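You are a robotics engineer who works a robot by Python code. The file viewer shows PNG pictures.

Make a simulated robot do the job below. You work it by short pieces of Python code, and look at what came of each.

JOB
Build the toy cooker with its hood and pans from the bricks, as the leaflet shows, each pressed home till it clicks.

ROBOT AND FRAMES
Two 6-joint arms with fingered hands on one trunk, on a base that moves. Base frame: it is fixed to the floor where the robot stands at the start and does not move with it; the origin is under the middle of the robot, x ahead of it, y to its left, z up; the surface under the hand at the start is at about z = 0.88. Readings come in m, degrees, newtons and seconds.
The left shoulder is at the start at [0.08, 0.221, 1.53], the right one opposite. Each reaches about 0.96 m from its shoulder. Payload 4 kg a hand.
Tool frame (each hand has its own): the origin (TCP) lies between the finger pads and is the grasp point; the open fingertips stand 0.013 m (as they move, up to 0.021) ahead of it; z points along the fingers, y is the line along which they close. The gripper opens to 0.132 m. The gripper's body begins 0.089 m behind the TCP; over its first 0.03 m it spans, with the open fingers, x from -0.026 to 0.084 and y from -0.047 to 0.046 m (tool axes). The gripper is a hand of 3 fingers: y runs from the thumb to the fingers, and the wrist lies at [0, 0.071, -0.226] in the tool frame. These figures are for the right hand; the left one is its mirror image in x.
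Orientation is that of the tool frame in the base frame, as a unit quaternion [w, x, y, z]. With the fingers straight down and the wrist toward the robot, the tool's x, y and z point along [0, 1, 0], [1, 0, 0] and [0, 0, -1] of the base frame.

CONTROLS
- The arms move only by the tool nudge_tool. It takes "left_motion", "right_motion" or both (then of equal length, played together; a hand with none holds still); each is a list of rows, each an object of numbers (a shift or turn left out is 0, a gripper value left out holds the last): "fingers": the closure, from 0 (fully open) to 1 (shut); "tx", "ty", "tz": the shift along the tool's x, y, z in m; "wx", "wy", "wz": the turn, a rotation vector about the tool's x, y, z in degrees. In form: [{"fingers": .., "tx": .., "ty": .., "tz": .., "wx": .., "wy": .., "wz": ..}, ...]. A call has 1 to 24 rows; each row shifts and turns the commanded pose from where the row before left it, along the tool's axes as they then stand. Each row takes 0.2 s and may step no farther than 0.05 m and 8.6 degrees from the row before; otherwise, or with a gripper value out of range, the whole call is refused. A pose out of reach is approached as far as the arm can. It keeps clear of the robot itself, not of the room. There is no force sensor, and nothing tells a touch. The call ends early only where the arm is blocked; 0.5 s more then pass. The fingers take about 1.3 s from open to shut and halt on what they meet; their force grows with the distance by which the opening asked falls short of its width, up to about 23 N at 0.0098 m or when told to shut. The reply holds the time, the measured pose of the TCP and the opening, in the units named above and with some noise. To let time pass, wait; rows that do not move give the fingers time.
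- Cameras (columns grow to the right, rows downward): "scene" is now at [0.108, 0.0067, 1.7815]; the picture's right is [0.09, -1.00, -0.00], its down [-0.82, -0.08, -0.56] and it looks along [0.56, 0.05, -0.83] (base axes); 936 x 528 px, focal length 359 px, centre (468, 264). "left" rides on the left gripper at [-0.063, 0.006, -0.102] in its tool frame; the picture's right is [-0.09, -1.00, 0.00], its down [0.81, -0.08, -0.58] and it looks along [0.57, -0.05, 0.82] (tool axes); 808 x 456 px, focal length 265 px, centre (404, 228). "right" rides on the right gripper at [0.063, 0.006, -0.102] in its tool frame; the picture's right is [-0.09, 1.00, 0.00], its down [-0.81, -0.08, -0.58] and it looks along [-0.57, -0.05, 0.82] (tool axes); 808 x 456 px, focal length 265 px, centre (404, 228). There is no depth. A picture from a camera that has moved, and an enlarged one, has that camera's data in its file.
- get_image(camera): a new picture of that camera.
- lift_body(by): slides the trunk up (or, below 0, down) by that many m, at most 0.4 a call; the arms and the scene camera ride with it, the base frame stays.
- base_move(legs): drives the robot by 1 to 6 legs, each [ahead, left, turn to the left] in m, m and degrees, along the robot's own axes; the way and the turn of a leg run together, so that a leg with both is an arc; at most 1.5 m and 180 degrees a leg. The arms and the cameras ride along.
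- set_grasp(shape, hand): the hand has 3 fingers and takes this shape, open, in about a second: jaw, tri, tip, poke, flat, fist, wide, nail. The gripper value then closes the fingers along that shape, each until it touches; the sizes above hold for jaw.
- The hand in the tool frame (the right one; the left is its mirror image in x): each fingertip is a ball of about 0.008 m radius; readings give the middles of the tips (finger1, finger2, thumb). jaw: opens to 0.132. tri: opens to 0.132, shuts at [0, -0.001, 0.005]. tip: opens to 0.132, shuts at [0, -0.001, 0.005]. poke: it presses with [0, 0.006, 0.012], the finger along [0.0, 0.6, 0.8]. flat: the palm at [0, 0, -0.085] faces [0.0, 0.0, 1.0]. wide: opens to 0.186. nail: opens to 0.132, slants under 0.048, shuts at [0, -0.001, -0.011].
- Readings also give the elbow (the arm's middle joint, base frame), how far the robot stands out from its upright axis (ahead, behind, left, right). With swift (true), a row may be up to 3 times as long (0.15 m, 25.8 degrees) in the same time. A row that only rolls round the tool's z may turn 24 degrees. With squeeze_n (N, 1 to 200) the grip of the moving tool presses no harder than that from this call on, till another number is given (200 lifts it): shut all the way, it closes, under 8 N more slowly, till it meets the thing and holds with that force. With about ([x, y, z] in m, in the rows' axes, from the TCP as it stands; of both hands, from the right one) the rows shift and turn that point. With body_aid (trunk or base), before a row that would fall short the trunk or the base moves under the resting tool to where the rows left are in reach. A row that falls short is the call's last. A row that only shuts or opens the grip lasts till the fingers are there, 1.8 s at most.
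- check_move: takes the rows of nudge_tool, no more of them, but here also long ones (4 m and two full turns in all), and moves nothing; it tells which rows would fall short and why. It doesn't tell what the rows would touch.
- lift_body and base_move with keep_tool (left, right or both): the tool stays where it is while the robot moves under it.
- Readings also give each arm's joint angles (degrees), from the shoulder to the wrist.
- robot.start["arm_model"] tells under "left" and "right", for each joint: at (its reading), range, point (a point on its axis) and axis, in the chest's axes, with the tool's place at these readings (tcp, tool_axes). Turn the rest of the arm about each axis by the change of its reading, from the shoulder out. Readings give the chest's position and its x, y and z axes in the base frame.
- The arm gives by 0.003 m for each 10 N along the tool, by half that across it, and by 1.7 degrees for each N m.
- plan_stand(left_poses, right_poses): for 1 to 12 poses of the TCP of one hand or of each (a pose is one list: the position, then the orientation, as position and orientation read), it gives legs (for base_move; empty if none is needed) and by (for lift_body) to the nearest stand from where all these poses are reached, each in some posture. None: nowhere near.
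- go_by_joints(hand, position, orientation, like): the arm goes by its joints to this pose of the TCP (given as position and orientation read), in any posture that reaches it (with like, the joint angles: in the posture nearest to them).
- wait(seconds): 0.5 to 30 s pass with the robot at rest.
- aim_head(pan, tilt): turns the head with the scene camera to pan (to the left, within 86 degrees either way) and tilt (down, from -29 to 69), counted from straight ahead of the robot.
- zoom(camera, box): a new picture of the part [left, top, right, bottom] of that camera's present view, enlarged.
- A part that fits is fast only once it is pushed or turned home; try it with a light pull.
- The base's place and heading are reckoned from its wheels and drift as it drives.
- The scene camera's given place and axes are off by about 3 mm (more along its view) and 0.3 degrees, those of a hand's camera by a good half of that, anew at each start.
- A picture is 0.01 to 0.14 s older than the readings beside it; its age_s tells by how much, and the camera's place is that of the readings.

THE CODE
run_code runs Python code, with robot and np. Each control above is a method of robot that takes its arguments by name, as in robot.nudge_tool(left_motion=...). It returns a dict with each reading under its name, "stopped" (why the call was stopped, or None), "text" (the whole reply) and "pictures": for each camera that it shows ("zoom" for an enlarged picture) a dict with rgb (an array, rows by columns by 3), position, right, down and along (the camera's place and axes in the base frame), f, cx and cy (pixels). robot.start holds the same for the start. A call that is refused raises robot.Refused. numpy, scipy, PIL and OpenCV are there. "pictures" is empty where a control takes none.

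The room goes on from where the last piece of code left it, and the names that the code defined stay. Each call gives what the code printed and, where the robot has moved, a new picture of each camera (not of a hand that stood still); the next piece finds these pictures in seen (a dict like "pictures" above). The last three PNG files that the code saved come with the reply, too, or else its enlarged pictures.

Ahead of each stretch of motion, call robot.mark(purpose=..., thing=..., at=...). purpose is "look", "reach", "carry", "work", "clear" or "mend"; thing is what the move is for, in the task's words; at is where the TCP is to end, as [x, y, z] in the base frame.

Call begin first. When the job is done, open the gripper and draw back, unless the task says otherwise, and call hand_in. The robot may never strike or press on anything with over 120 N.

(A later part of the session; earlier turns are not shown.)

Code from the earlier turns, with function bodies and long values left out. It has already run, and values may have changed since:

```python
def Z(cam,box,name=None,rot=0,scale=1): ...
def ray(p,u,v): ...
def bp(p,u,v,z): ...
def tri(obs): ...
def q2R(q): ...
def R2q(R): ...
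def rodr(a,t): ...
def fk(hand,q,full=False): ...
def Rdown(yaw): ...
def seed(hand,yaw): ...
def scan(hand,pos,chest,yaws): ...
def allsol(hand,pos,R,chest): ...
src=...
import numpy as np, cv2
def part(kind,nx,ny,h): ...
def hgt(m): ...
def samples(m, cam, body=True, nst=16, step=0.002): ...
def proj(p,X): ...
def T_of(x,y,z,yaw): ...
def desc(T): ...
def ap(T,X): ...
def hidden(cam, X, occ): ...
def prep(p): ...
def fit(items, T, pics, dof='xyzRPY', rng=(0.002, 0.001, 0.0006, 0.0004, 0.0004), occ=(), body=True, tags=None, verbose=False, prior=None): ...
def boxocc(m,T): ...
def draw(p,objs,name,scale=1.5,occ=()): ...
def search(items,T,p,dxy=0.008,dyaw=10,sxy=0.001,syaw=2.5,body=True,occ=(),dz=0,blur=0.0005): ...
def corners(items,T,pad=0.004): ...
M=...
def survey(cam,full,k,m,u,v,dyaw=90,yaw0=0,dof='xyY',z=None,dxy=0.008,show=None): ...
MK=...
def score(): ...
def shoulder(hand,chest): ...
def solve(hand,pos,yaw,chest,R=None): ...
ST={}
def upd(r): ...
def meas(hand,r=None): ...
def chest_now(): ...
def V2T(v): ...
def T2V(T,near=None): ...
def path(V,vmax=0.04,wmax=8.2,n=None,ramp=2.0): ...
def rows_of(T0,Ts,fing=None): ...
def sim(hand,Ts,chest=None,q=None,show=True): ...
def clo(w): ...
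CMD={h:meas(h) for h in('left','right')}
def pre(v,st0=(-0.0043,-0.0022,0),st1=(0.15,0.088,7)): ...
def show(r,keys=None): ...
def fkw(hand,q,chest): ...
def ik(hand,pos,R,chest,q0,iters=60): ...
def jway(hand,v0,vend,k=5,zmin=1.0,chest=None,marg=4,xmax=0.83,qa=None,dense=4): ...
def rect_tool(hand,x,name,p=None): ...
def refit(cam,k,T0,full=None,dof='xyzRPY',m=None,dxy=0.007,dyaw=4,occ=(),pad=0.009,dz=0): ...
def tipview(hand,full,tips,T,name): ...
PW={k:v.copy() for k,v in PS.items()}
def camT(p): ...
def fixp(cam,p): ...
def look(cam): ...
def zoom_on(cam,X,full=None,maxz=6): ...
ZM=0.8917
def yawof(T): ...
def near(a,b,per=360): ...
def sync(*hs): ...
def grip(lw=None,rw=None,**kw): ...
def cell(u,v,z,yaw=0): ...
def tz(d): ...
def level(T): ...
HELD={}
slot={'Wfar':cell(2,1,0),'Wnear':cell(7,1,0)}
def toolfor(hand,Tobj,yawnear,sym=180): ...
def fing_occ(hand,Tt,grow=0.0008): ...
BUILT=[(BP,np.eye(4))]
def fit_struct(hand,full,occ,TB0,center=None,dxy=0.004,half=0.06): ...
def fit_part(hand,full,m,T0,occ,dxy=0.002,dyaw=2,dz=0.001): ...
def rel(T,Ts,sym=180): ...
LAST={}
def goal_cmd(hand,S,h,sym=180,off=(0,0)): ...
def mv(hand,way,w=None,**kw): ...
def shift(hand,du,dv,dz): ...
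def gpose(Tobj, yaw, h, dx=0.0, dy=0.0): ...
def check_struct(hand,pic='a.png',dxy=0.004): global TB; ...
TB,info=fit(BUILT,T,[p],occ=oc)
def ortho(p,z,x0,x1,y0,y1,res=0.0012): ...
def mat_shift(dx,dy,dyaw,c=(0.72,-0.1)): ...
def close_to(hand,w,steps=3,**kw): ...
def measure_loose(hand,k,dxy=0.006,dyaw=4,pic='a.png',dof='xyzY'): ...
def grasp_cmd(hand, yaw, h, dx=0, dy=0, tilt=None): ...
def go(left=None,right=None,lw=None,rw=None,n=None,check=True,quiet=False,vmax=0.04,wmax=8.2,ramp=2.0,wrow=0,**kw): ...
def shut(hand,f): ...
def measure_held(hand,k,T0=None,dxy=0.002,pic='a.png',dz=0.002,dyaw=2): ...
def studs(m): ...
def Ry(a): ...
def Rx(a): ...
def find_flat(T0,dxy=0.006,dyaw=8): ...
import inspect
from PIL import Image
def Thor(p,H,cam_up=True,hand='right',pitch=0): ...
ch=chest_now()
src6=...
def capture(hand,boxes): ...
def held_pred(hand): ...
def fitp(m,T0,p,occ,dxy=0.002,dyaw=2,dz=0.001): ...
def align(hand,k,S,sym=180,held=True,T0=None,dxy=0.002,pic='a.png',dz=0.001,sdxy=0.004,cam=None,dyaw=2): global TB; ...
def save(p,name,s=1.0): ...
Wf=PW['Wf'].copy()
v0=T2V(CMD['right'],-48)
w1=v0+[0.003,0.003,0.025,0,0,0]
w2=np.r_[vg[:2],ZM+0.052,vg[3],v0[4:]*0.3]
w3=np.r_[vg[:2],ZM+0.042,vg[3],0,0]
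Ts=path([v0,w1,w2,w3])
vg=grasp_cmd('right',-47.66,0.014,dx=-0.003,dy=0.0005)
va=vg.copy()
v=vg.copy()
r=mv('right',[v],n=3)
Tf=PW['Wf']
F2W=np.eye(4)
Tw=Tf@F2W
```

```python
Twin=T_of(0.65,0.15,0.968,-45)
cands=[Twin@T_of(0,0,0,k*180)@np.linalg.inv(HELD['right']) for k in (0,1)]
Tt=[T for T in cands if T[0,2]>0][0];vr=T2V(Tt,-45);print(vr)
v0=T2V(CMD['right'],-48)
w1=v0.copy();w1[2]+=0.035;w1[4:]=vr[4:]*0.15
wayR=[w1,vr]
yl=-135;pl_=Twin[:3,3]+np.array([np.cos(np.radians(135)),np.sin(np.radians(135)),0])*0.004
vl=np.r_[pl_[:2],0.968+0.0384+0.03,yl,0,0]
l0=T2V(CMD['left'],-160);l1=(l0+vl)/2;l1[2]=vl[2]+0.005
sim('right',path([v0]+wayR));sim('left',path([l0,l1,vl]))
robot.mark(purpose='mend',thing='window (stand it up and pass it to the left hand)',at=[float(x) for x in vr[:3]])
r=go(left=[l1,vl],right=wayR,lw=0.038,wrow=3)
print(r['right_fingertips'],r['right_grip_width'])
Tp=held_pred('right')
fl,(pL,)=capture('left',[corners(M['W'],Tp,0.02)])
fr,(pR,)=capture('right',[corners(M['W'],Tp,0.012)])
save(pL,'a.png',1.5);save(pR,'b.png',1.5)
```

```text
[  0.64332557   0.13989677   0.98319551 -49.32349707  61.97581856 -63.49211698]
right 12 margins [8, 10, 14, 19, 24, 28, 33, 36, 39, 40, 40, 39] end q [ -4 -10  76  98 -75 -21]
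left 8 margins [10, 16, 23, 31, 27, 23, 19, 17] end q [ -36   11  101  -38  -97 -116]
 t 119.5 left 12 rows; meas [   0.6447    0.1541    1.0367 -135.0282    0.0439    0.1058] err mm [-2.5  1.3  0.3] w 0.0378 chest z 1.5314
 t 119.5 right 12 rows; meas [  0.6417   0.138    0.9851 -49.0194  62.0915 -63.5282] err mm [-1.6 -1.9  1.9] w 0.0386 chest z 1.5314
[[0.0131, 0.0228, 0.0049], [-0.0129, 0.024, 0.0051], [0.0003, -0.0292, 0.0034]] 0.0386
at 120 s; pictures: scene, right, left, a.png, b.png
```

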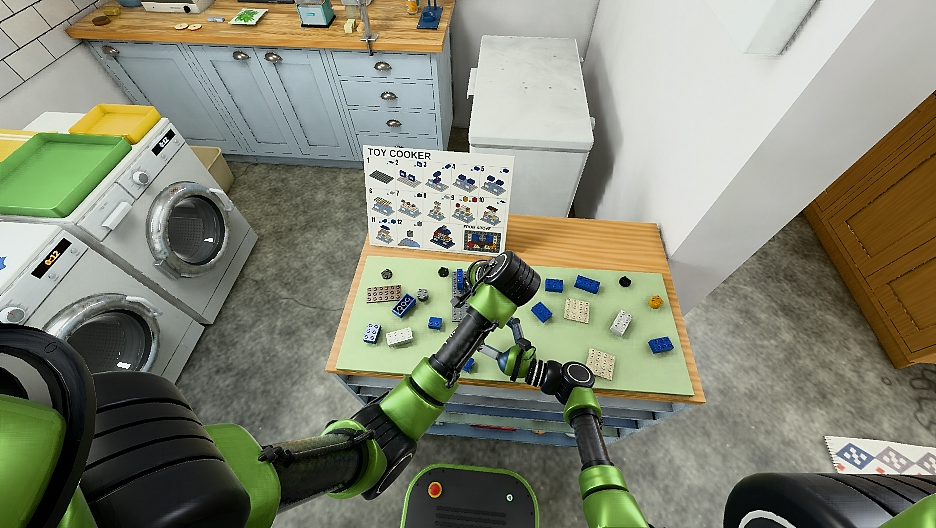

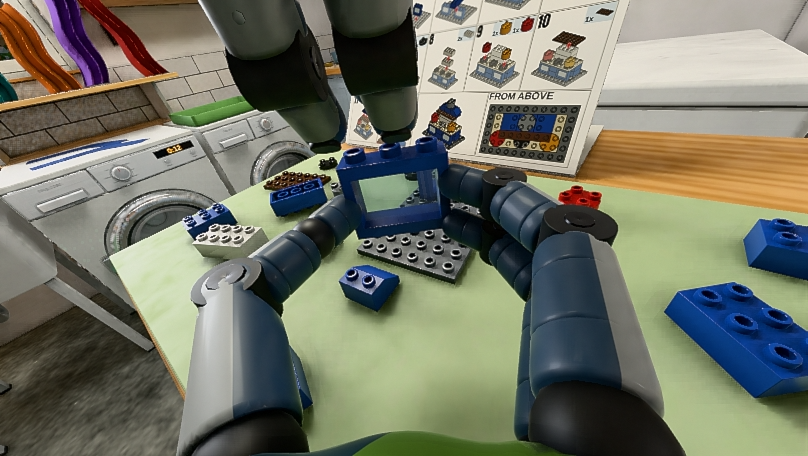

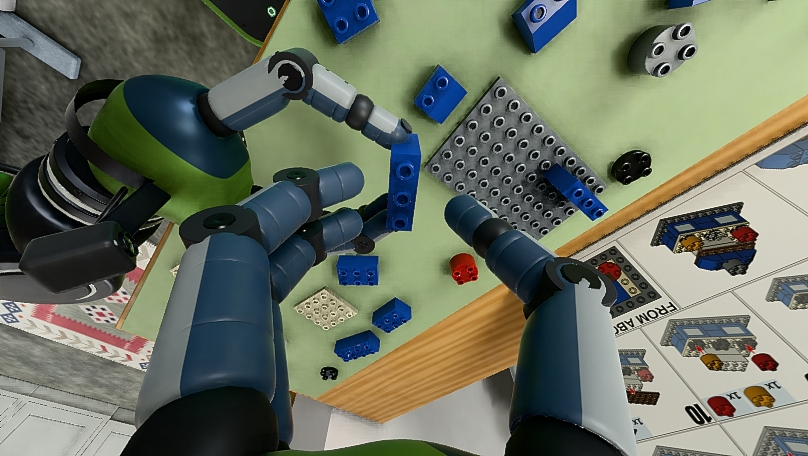

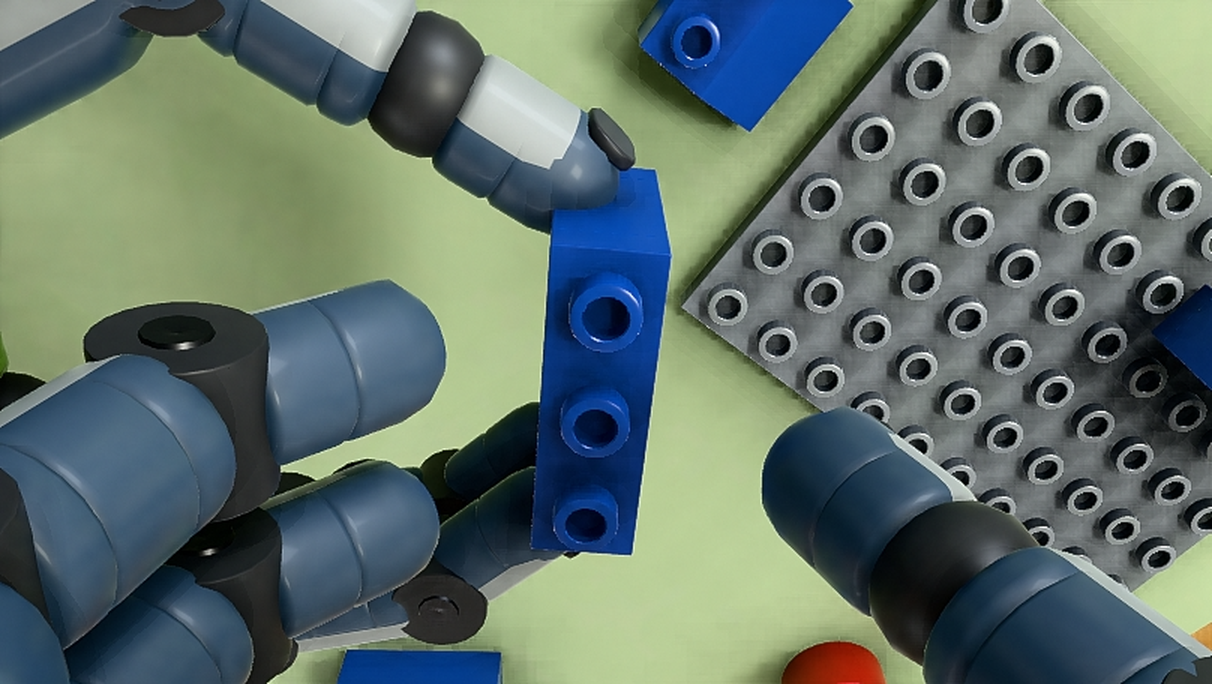

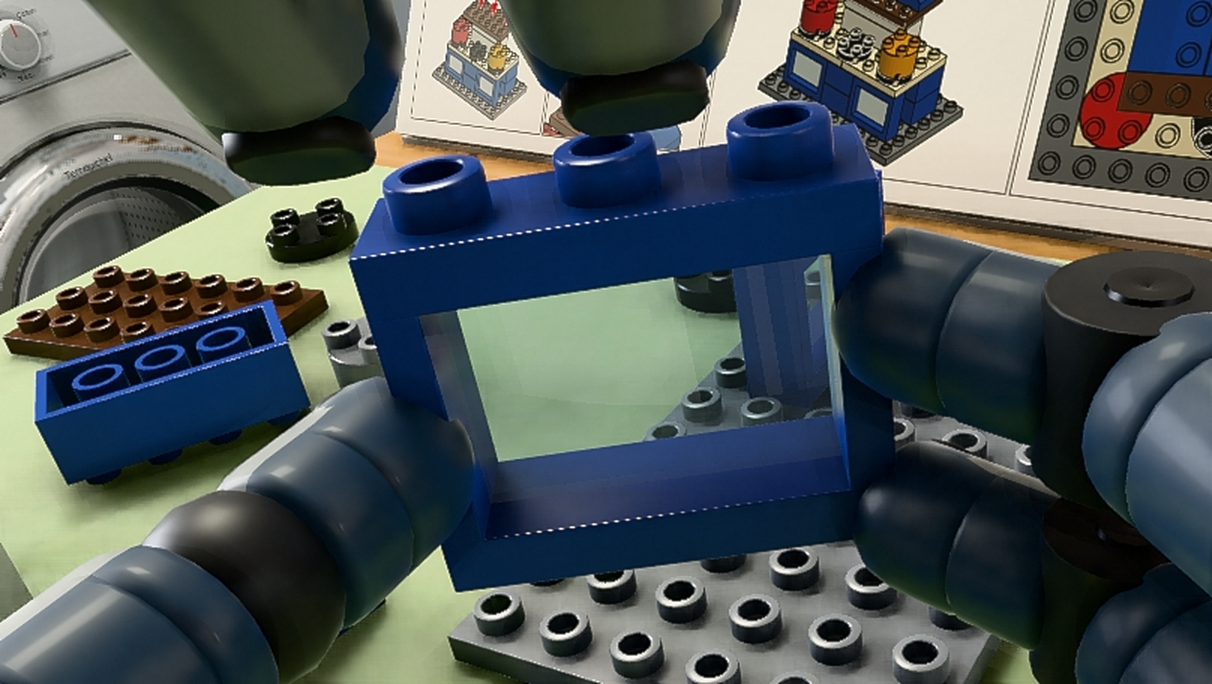

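```python
TR=meas('right');TL=meas('left')
box=lambda X,r: X+r*np.array([[1,0,0],[-1,0,0],[0,1,0],[0,-1,0],[0,0,1],[0,0,-1]])
Xt=ap(TR,ST['right_fingertips'][2])[0]
p1=zoom_on('left',box(Xt,0.014),fl)
Xf=ap(TL,ST['left_fingertips'][:2]).mean(0)
p2=zoom_on('right',box(Xf,0.018),fr)
ocL=fing_occ('left',fl['tool'])+fing_occ('right',TR);ocR=fing_occ('right',fr['tool'])+fing_occ('left',TL)
TwL,i1=fitp(M['W'],held_pred('right'),pL,ocL,dxy=0.005,dz=0.004);TwR,i2=fitp(M['W'],held_pred('right'),pR,ocR,dxy=0.003,dz=0.003)
print(desc(TwL),i1);print(desc(TwR),i2)
print('in right tool',desc(np.linalg.inv(fr['tool'])@TwR),'in left tool',desc(np.linalg.inv(fl['tool'])@TwL))
# right tool as the left camera sees it
TRl=TwL@np.linalg.inv(np.linalg.inv(fr['tool'])@TwR)
def circ(im,p,X,rad,col=(255,0,0)):
    d=X-p['position'];d=d/np.linalg.norm(d);e1=np.cross(d,[1,0,0]);e1/=np.linalg.norm(e1);e2=np.cross(d,e1);a=np.linspace(0,6.283,60)
    for u in proj(p,X+rad*(np.outer(np.cos(a),e1)+np.outer(np.sin(a),e2))): cv2.circle(im,(int(u[0]),int(u[1])),1,col,-1)
im=p1['rgb'].copy();t=np.array(ST['right_fingertips'][2]);circ(im,p1,ap(TRl,t)[0],0.009)
for dy in np.arange(-0.016,0.0161,0.004):
    for dz in np.arange(-0.016,0.0161,0.004):
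        u=proj(p1,ap(TRl,t+[0,dy,dz]))[0];cv2.circle(im,(int(u[0]),int(u[1])),2,(255,255,0) if abs(dy)+abs(dz)>1e-6 else (255,0,0),-1)
Image.fromarray(im).resize((1212,684),Image.LANCZOS).save('a.png');save(p2,'b.png',1.5)
draw(pL,[(M['W'],TwL)],'c.png',1,ocL)
print(robot.get_image(camera='scene')['clock'])
```

```text
xyz 0.6497 0.1492 0.9694 yaw -44.94 pitch -0.41 roll -0.58 {'n': 185, 'inl': 0.8486486486486486, 'rms': 0.04607675350606688}
xyz 0.6490 0.1494 0.9681 yaw -44.80 pitch 0.08 roll 0.25 {'n': 178, 'inl': 0.651685393258427, 'rms': 0.048907153025209295}
in right tool xyz -0.0150 -0.0018 0.0124 yaw 86.47 pitch -0.75 roll 91.46 in left tool xyz 0.0071 0.0010 0.0675 yaw -0.19 pitch 0.55 roll 179.32
Traceback (most recent call last):
  File "code84", line 23, in <module>
    print(robot.get_image(camera='scene')['clock'])
          ~~~~~~~~~~~~~~~~~~~~~~~~~~~~~~~^^^^^^^^^
KeyError: 'clock'
at 120 s; pictures: a.png, b.png, c.png
```

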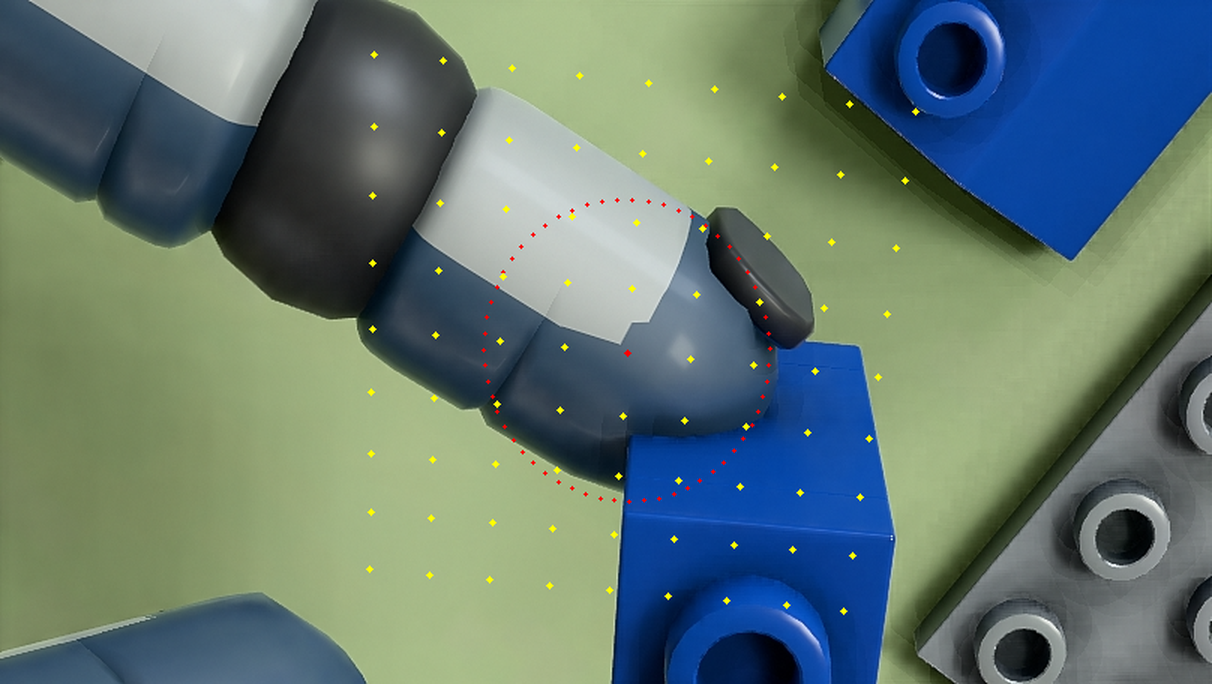

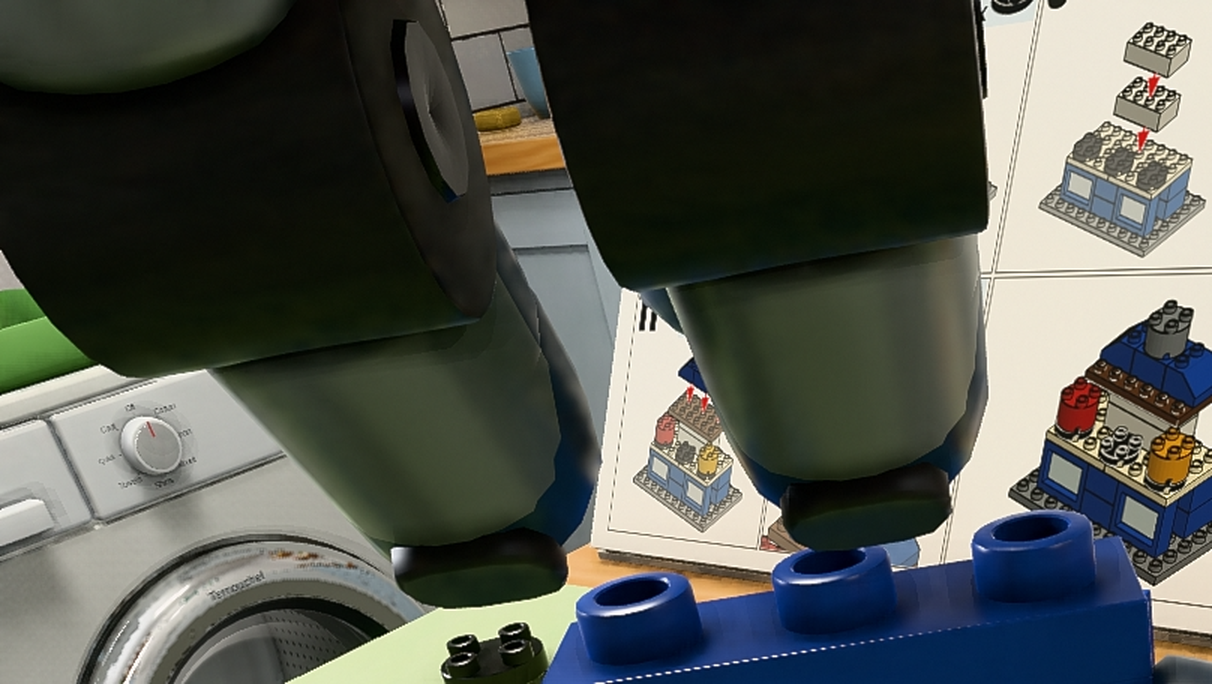

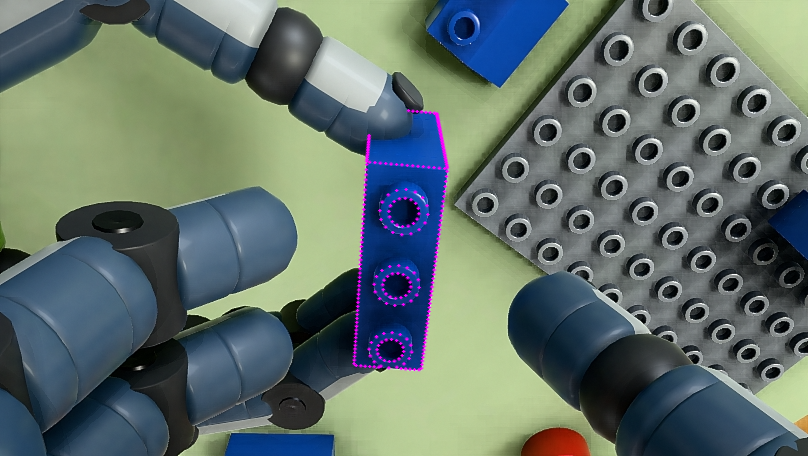

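```python
LAST.update(T=TwL,Tt=fl['tool'])
vg=grasp_cmd('left',-135,0.032,dx=-0.004,dy=0.0005);print(vg,T2V(CMD['left']))
robot.mark(purpose='reach',thing='window',at=[float(x) for x in vg[:3]])
va=vg.copy();va[2]+=0.018
mv('left',[va,vg],vmax=0.009)
r=shut('left',10);print(r['left_position'],r['right_position'],r['right_fingertips'])
HELD['left']=np.linalg.inv(meas('left'))@TwL
fl,(pL,)=capture('left',[corners(M['W'],TwL,0.016)]);save(pL,'b.png',1.5)
fr,(pR,)=capture('right',[corners(M['W'],TwR,0.012)]);save(pR,'c.png',1.5)
T,ip=fitp(M['W'],TwL,pL,fing_occ('left',fl['tool'])+fing_occ('right',meas('right')),dxy=0.003,dz=0.003)
HELD['left']=np.linalg.inv(fl['tool'])@T;print(desc(T),ip,desc(HELD['left']))
```

```text
[   0.64826102    0.14969711    1.00585932 -134.87097457   -0.17398916   -0.02725832] [   0.64717157    0.15282843    1.0364     -135.            0.            0.        ]
 t 121.0 left 5 rows; meas [   0.6471    0.1488    1.0049 -135.178     0.044     0.1058] err mm [-1.2 -0.9 -1. ] w 0.0378 chest z 1.5314
 t 122.6 w 0.0152 tips [[-0.012, 0.0154, 0.0046], [0.0121, 0.013, 0.0051], [0.0001, -0.0178, 0.0035]] gap 0.0150 None
[0.6471, 0.1488, 1.0048] [0.642, 0.1382, 0.985] [[0.012, 0.0237, 0.0054], [-0.0121, 0.0226, 0.0047], [0.0003, -0.0292, 0.0034]]
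xyz 0.6538 0.1511 0.9711 yaw -41.76 pitch -1.03 roll 7.73 {'n': 219, 'inl': 0.8538812785388128, 'rms': 0.05101382341119447} xyz 0.0032 -0.0052 0.0354 yaw -3.41 pitch 1.08 roll -172.29
at 123 s; pictures: scene, left, b.png, c.png
```

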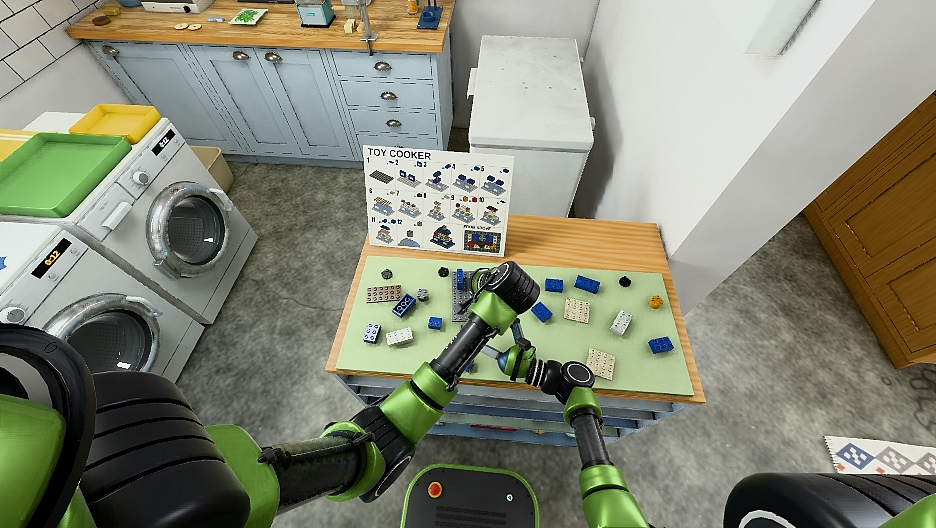

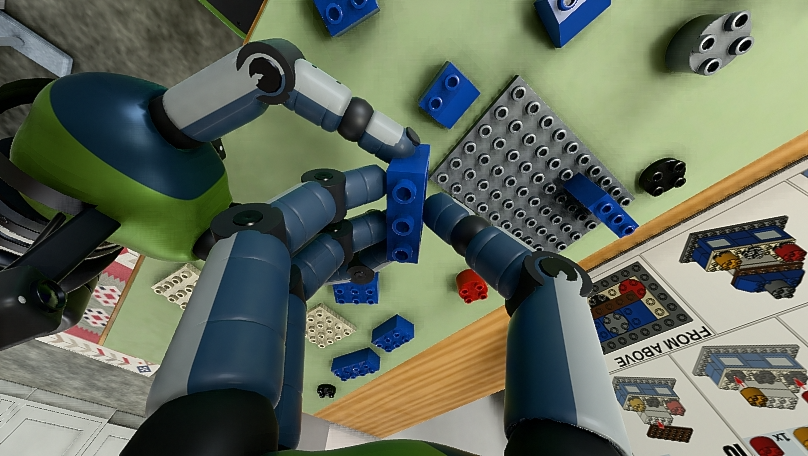

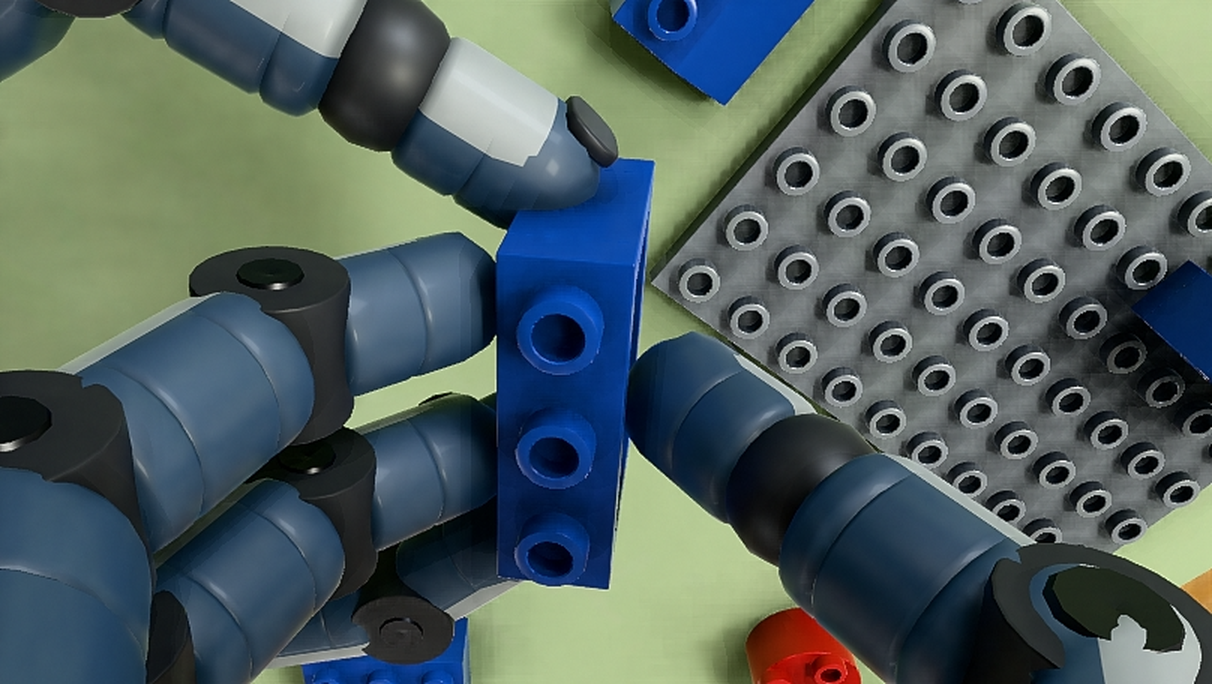

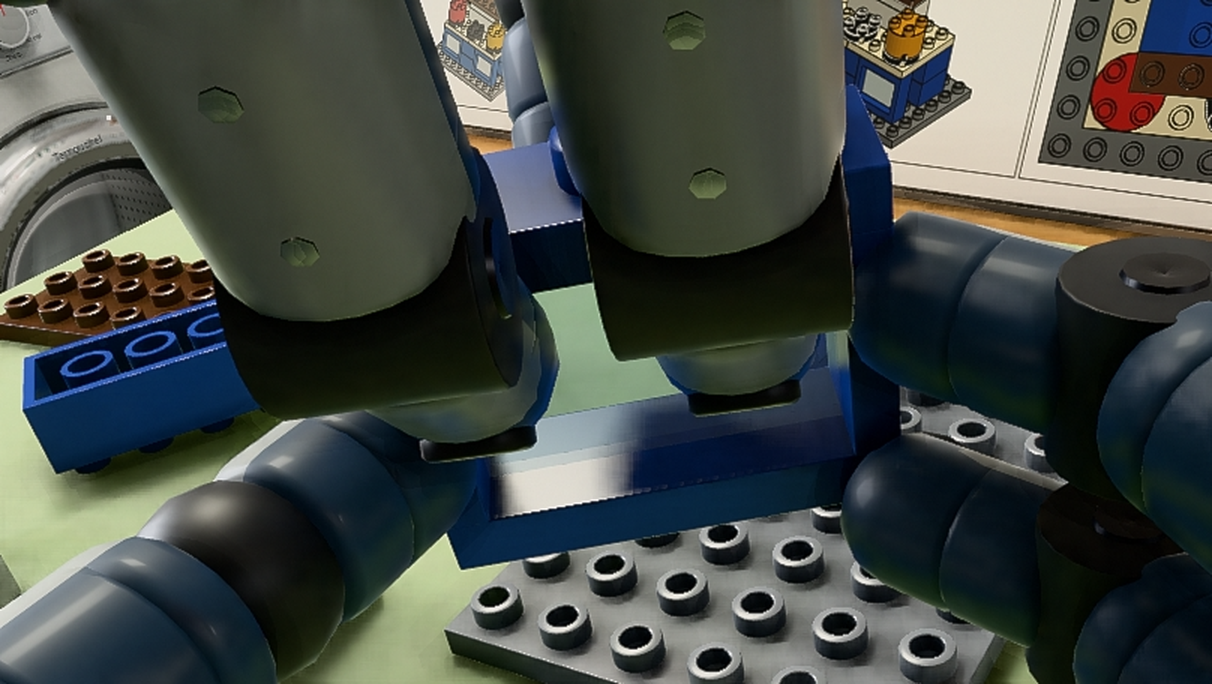

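```python
r=upd(robot.nudge_tool(left_motion=[{'fingers':1.0},{},{}],squeeze_n=12));print(r['text'])
fl,(pL,)=capture('left',[corners(M['W'],T,0.016)]);save(pL,'b.png',1.5)
T,ip=fitp(M['W'],T,pL,fing_occ('left',fl['tool'])+fing_occ('right',meas('right')),dxy=0.003,dz=0.003)
HELD['left']=np.linalg.inv(fl['tool'])@T;print(desc(T),ip,desc(HELD['left']))
```

```text
clock: 124.1
left_position: [0.6474, 0.1489, 1.0045]
left_orientation: [0.001, 0.923, -0.384, -0.002]
left_grip_width: 0.0139
left_shape: jaw
left_fingertips: [[-0.0117, 0.0128, 0.0051], [0.0126, 0.012, 0.0052], [-0.0002, -0.0144, 0.0024]]
left_joint angles: [-36.5, 9.8, 0.0, 97.4, -38.4, -93.6, -112.6]
left_elbow: [0.3015, 0.2679, 1.1673]
right_position: [0.6422, 0.1384, 0.9855]
right_orientation: [-0.283, 0.669, 0.25, 0.64]
right_grip_width: 0.0379
right_shape: jaw
right_fingertips: [[0.012, 0.0237, 0.0054], [-0.0121, 0.0226, 0.0047], [0.0003, -0.0292, 0.0034]]
right_joint angles: [-4.4, -10.5, 0.0, 77.5, 97.9, -75.1, -20.9]
right_elbow: [0.2322, -0.1248, 1.1559]
left joints allow a turn about the tool's z of: [60.0, -30.0]
trunk travel left (down, up): [-0.783, 0.057]
robot x, y, heading: [0.1602, 0.0862, 6.6]
stands out: [0.544, 0.29, 0.32, 0.299]
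chest position: [0.1631, 0.0899, 1.5314]
chest axes: [[0.9932, 0.1167, -0.0016], [-0.1167, 0.9932, 0.0005], [0.0016, -0.0003, 1.0]]
head pan, tilt: [5.2, 55.7]
xyz 0.6545 0.1514 0.9722 yaw -42.41 pitch -0.97 roll 9.25 {'n': 213, 'inl': 0.8028169014084507, 'rms': 0.05301630604419938} xyz 0.0033 -0.0056 0.0340 yaw -2.75 pitch 1.04 roll -170.70
at 124 s; pictures: scene, b.png
```

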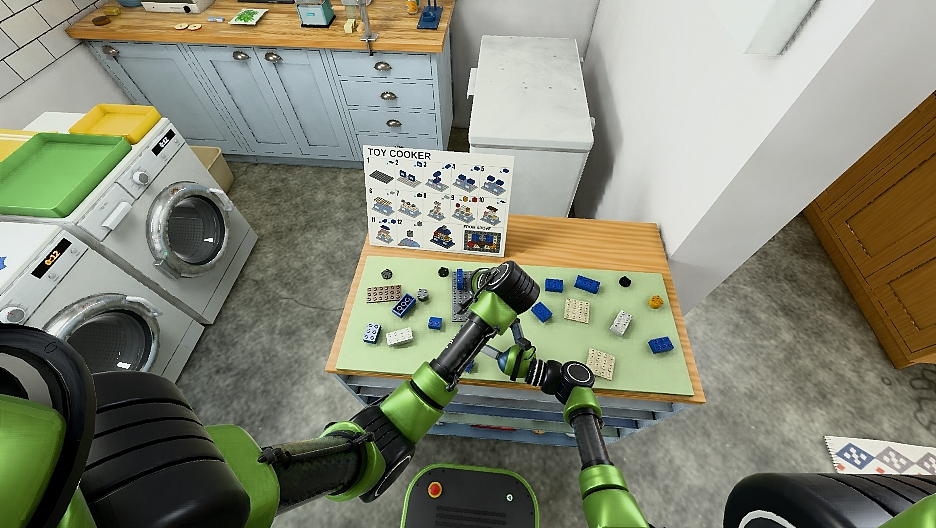

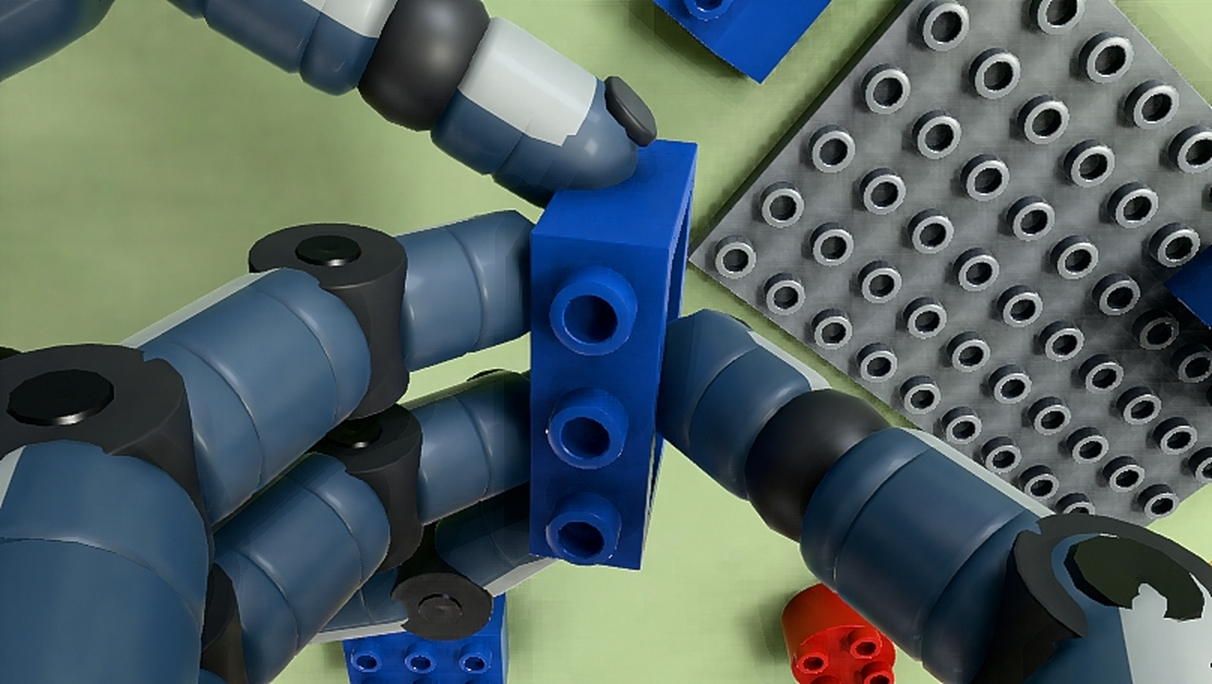

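```python
v0=T2V(CMD['right'],-48);zb=CMD['right'][:3,2]
w1=v0.copy();w1[:3]-=0.045*zb
robot.mark(purpose='clear',thing='window',at=[float(x) for x in w1[:3]])
grip(rw=0.062)
r=mv('right',[w1],vmax=0.025);print(r['left_fingertips'],r['left_grip_width'])
measure_held('left','W2',dxy=0.003,dz=0.003,dyaw=4)
ch=chest_now()
for k,yw in (('B24b',-102),('B23a',-175),('B23b',-41-180),('B23b',-41),('B23c',-157)):
    print(k,yw,[round(solve('right',np.r_[PW[k][:2,3],z],yw,ch)[1]) for z in (0.912,0.95)],solve('right',np.r_[PW[k][:2,3],0.912],yw,ch)[0].round())
```

```text
t 125.5 right w 0.0616 tips [[0.012, 0.0387, 0.0046], [-0.0119, 0.038, 0.0045], [0.0002, -0.0403, 0.0042]] pos [0.6418, 0.1381, 0.985] None
 t 126.7 right 3 rows; meas [  0.6119   0.1091   0.9848 -49.0755  61.9923 -63.4154] err mm [0.8 0.6 0.6] w 0.0619 chest z 1.5314
[[-0.0117, 0.0079, 0.0038], [0.0128, 0.0076, 0.0041], [0.0, -0.0088, 0.0019]] 0.007
 in-hand change [ 0.87 -0.83  8.4  -0.84 -4.23 -6.57] | now xyz 0.0041 -0.0035 0.0258 yaw 4.41 pitch 4.19 roll -171.22 inl 0.89
B24b -102 [18, 26] [ 13.  36.  40.  41. -76.  86.]
B23a -175 [0, -1] [  -4.   20.   67.   -5.  -47. -172.]
B23b -221 [41, 36] [ -15.   11.   79.  -37.  -74. -112.]
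B23b -41 [5, -1] [  -2.   26.   58.   31. -110.   53.]
B23c -157 [47, 41] [ 36.   7.  84.  33. -68. 122.]
at 127 s; pictures: scene, right, left, a.png
```

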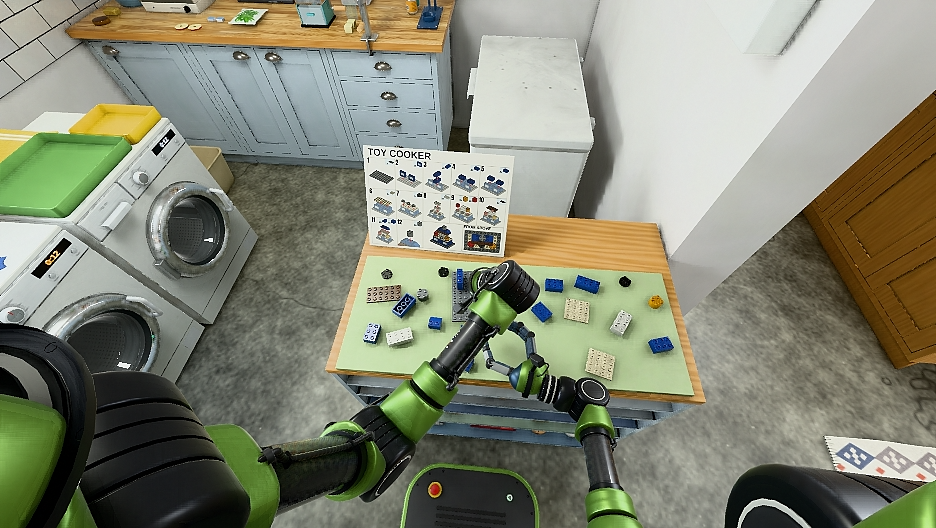

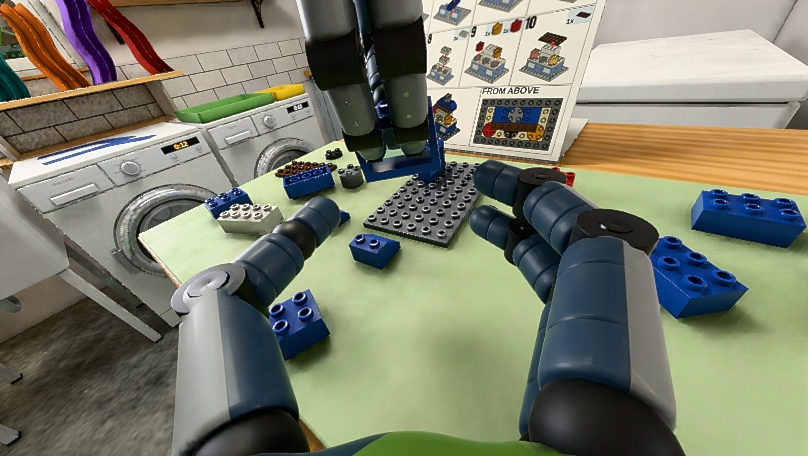

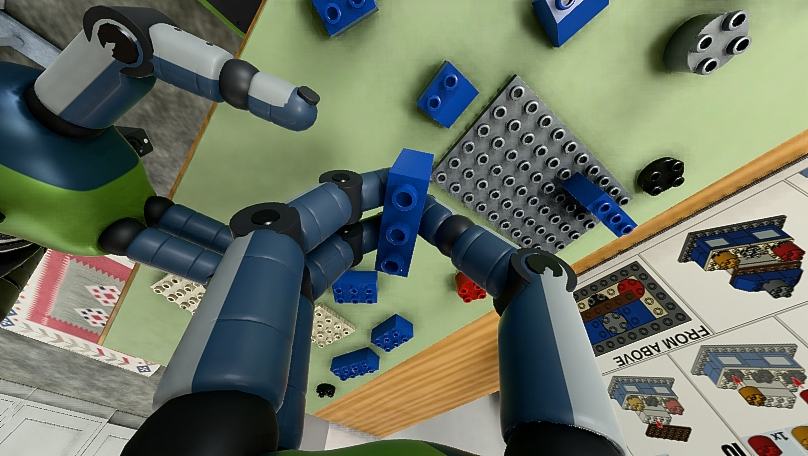

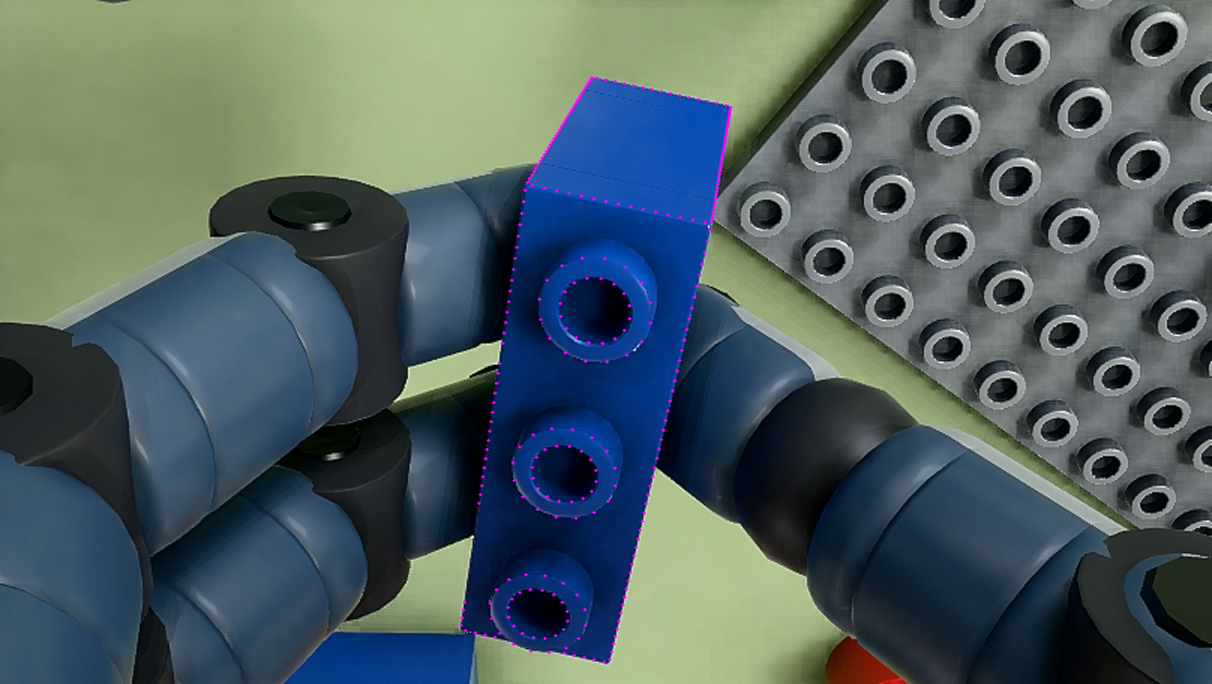

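```python
S=slot['Wnear']
vl=toolfor('left',TB@S@tz(0.012),-77);print(vl)
l0=T2V(CMD['left'],-135);l1=vl.copy();l1[2]+=0.022;l1[:2]=0.85*vl[:2]+0.15*l0[:2];l1[3]=0.8*vl[3]+0.2*l0[3]
sim('left',path([l0,l1,vl]));sim('left',[V2T(toolfor('left',TB@S,-77))],q=solve('left',vl[:3],vl[3],ch)[0])
vr=gpose(PW['B24b'],-102,0.042);r0=T2V(CMD['right'],-49)
r1=(r0+vr)/2;r1[2]=1.0;r1[4:]=r0[4:]*0.45;r1[1]-=0.03
sim('right',path([r0,r1,vr]))
```

```text
[  0.70474137   0.22446303   0.93465946 -72.72683161  -9.27156883   1.98673734]
left 9 margins [20, 18, 16, 13, 11, 9, 7, 6, 6] end q [ -20   25   64  -26 -108  -65]
left 1 margins [8] end q [ -20   26   61  -26 -106  -64]
right 14 margins [32, 29, 26, 24, 23, 21, 21, 20, 20, 21, 23, 26, 30, 34] end q [ 13  34  49  40 -81  90]
at 127 s; pictures: none, as the robot has not moved
```

```python
robot.mark(purpose='carry',thing='window',at=[float(x) for x in vl[:3]])
r=go(left=[l1,vl],right=[r1,vr],rw=0.082,wrow=6)
e=align('left','W2',S)
```

```text
t 130.2 left 14 rows; meas [  0.7033   0.2263   0.9352 -72.6826  -9.5407   1.6807] err mm [-1.4  1.8  0.5] w 0.0071 chest z 1.5285
 t 130.2 right 14 rows; meas [   0.8521   -0.1147    0.9381 -101.9341    0.        0.    ] err mm [ 0.4 -0.3 -0.6] w 0.0811 chest z 1.5285
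 in-hand change [-0.14 -0.17  0.16 -0.23  0.19  0.09]
 struct xyz 0.7511 0.2106 0.8927 yaw -166.91 pitch 0.14 roll -0.01 inl 0.79 n 1665 | part inl 0.86 n 192
 part vs slot: mm [ 1.92 -1.56 12.03] deg [ 0.19 -0.17  0.09] | tool [  0.7025   0.226    0.9364 -72.8309  -9.4089   1.9684]
at 130 s; pictures: scene, right, left, a.png
```

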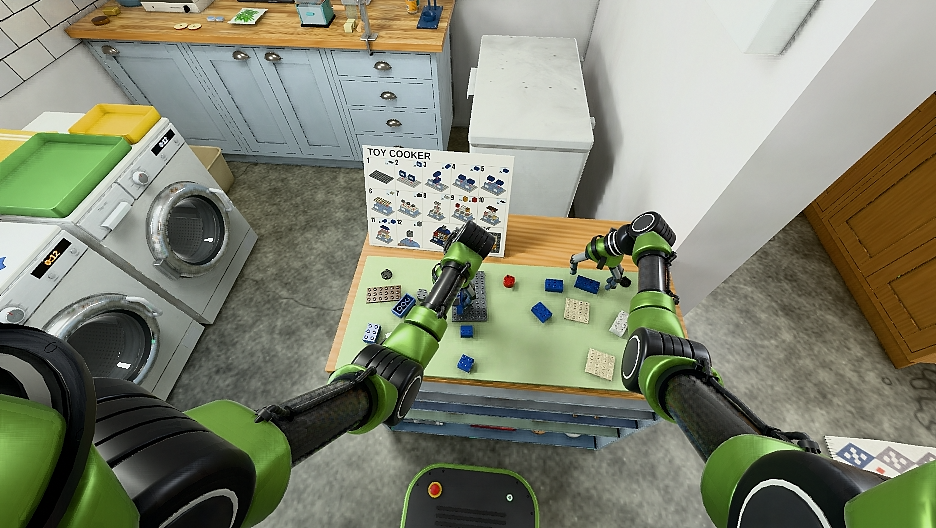

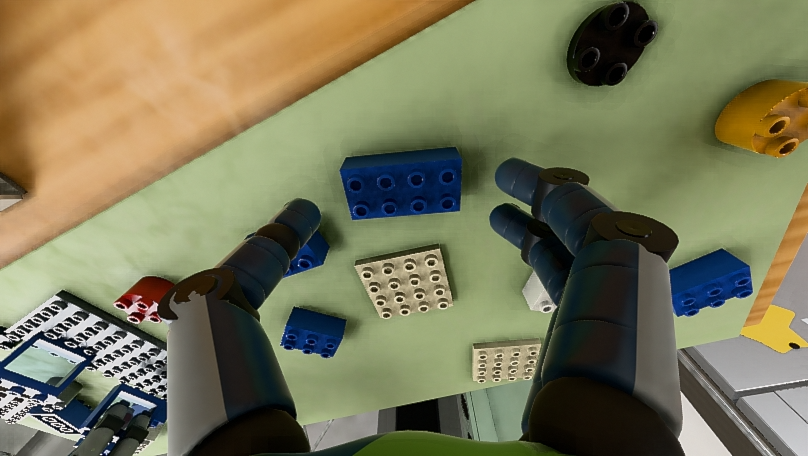

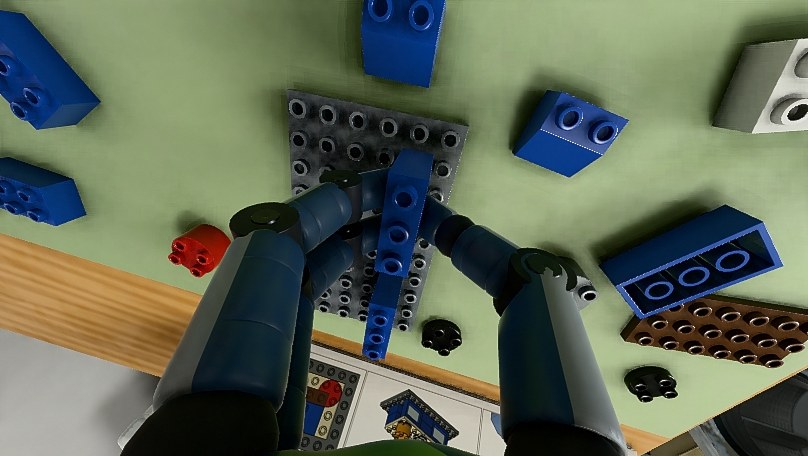

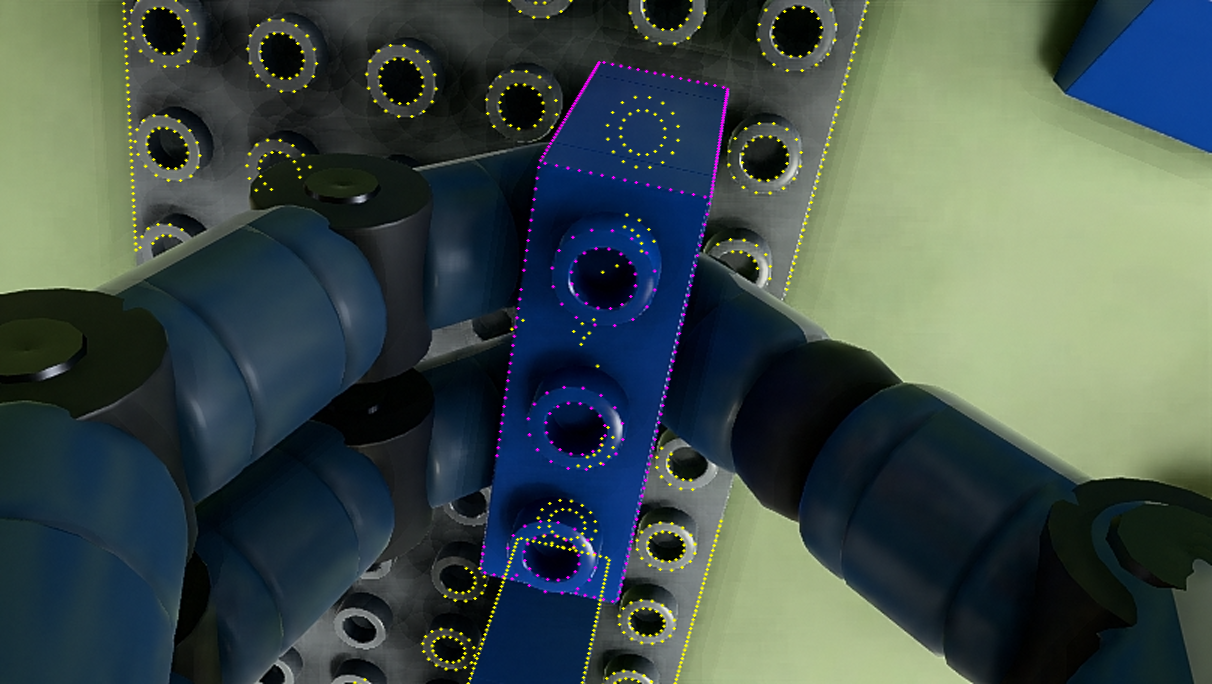

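```python
v=goal_cmd('left',S,0.006);mv('left',[v],n=2)
e=align('left','W2',S)
```

```text
t 131.1 left 2 rows; meas [  0.7053   0.2235   0.9299 -72.6826  -9.462    1.9249] err mm [-1.6  0.2  1.3] w 0.0071 chest z 1.5286
 in-hand change [-0.52  0.16  0.36  0.23  0.39 -0.18]
 struct xyz 0.7522 0.2112 0.8920 yaw -166.81 pitch 0.17 roll 0.05 inl 0.78 n 1701 | part inl 0.82 n 193
 part vs slot: mm [0.75 1.13 6.39] deg [-0.08 -0.65 -0.15] | tool [  0.7059   0.2241   0.9296 -72.79    -9.4407   2.0208]
at 131 s; pictures: scene, left, a.png
```

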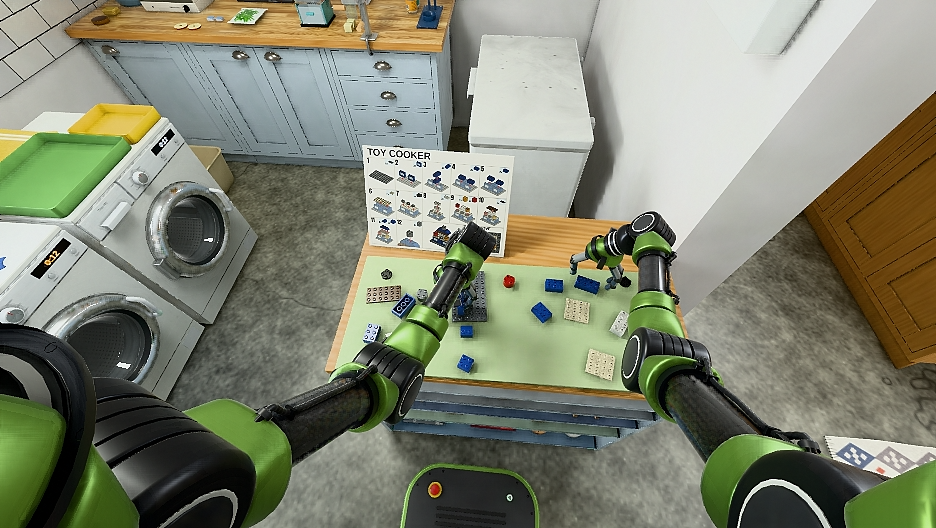

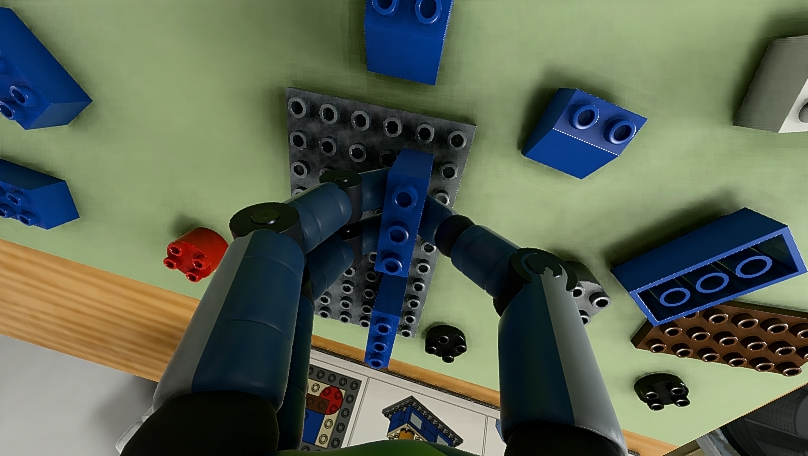

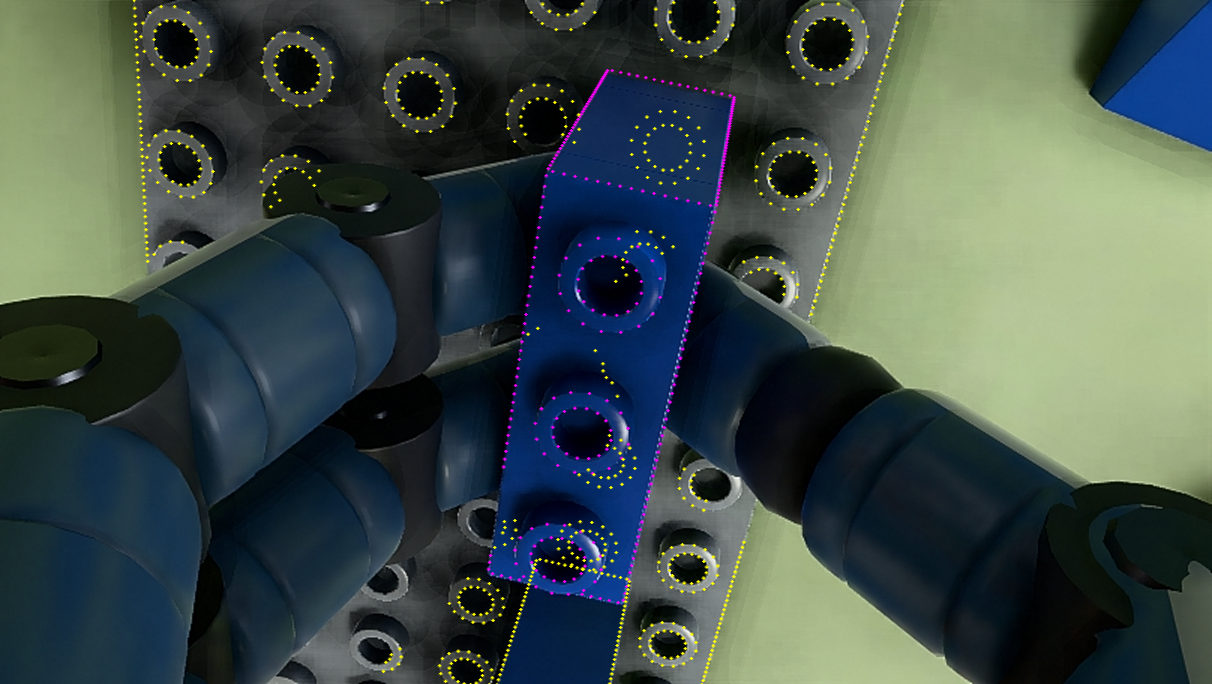

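```python
va=goal_cmd('left',S,0.005,off=(0.0001,0.0002));v=goal_cmd('left',S,0.001,off=(0.0001,0.0002))
robot.mark(purpose='work',thing='window (press home)',at=[float(x) for x in v[:3]])
mv('left',[va,v],n=3)
e=align('left','W2',S)
```

```text
t 132.2 left 3 rows; meas [  0.7057   0.2262   0.9255 -72.8135  -9.0902   1.0617] err mm [-1.4  1.9  2.3] w 0.0057 chest z 1.5286
 in-hand change [-0.96 -0.82  1.89 -1.14  0.37  5.96]
 struct xyz 0.7521 0.2105 0.8915 yaw -166.72 pitch 0.19 roll 0.14 inl 0.77 n 1671 | part inl 0.81 n 211
 part vs slot: mm [0.46 0.72 4.17] deg [ 0.97 -0.11  5.82] | tool [  0.7064   0.2248   0.9249 -72.7497  -9.2234   1.1163]
at 132 s; pictures: scene, left, a.png
```

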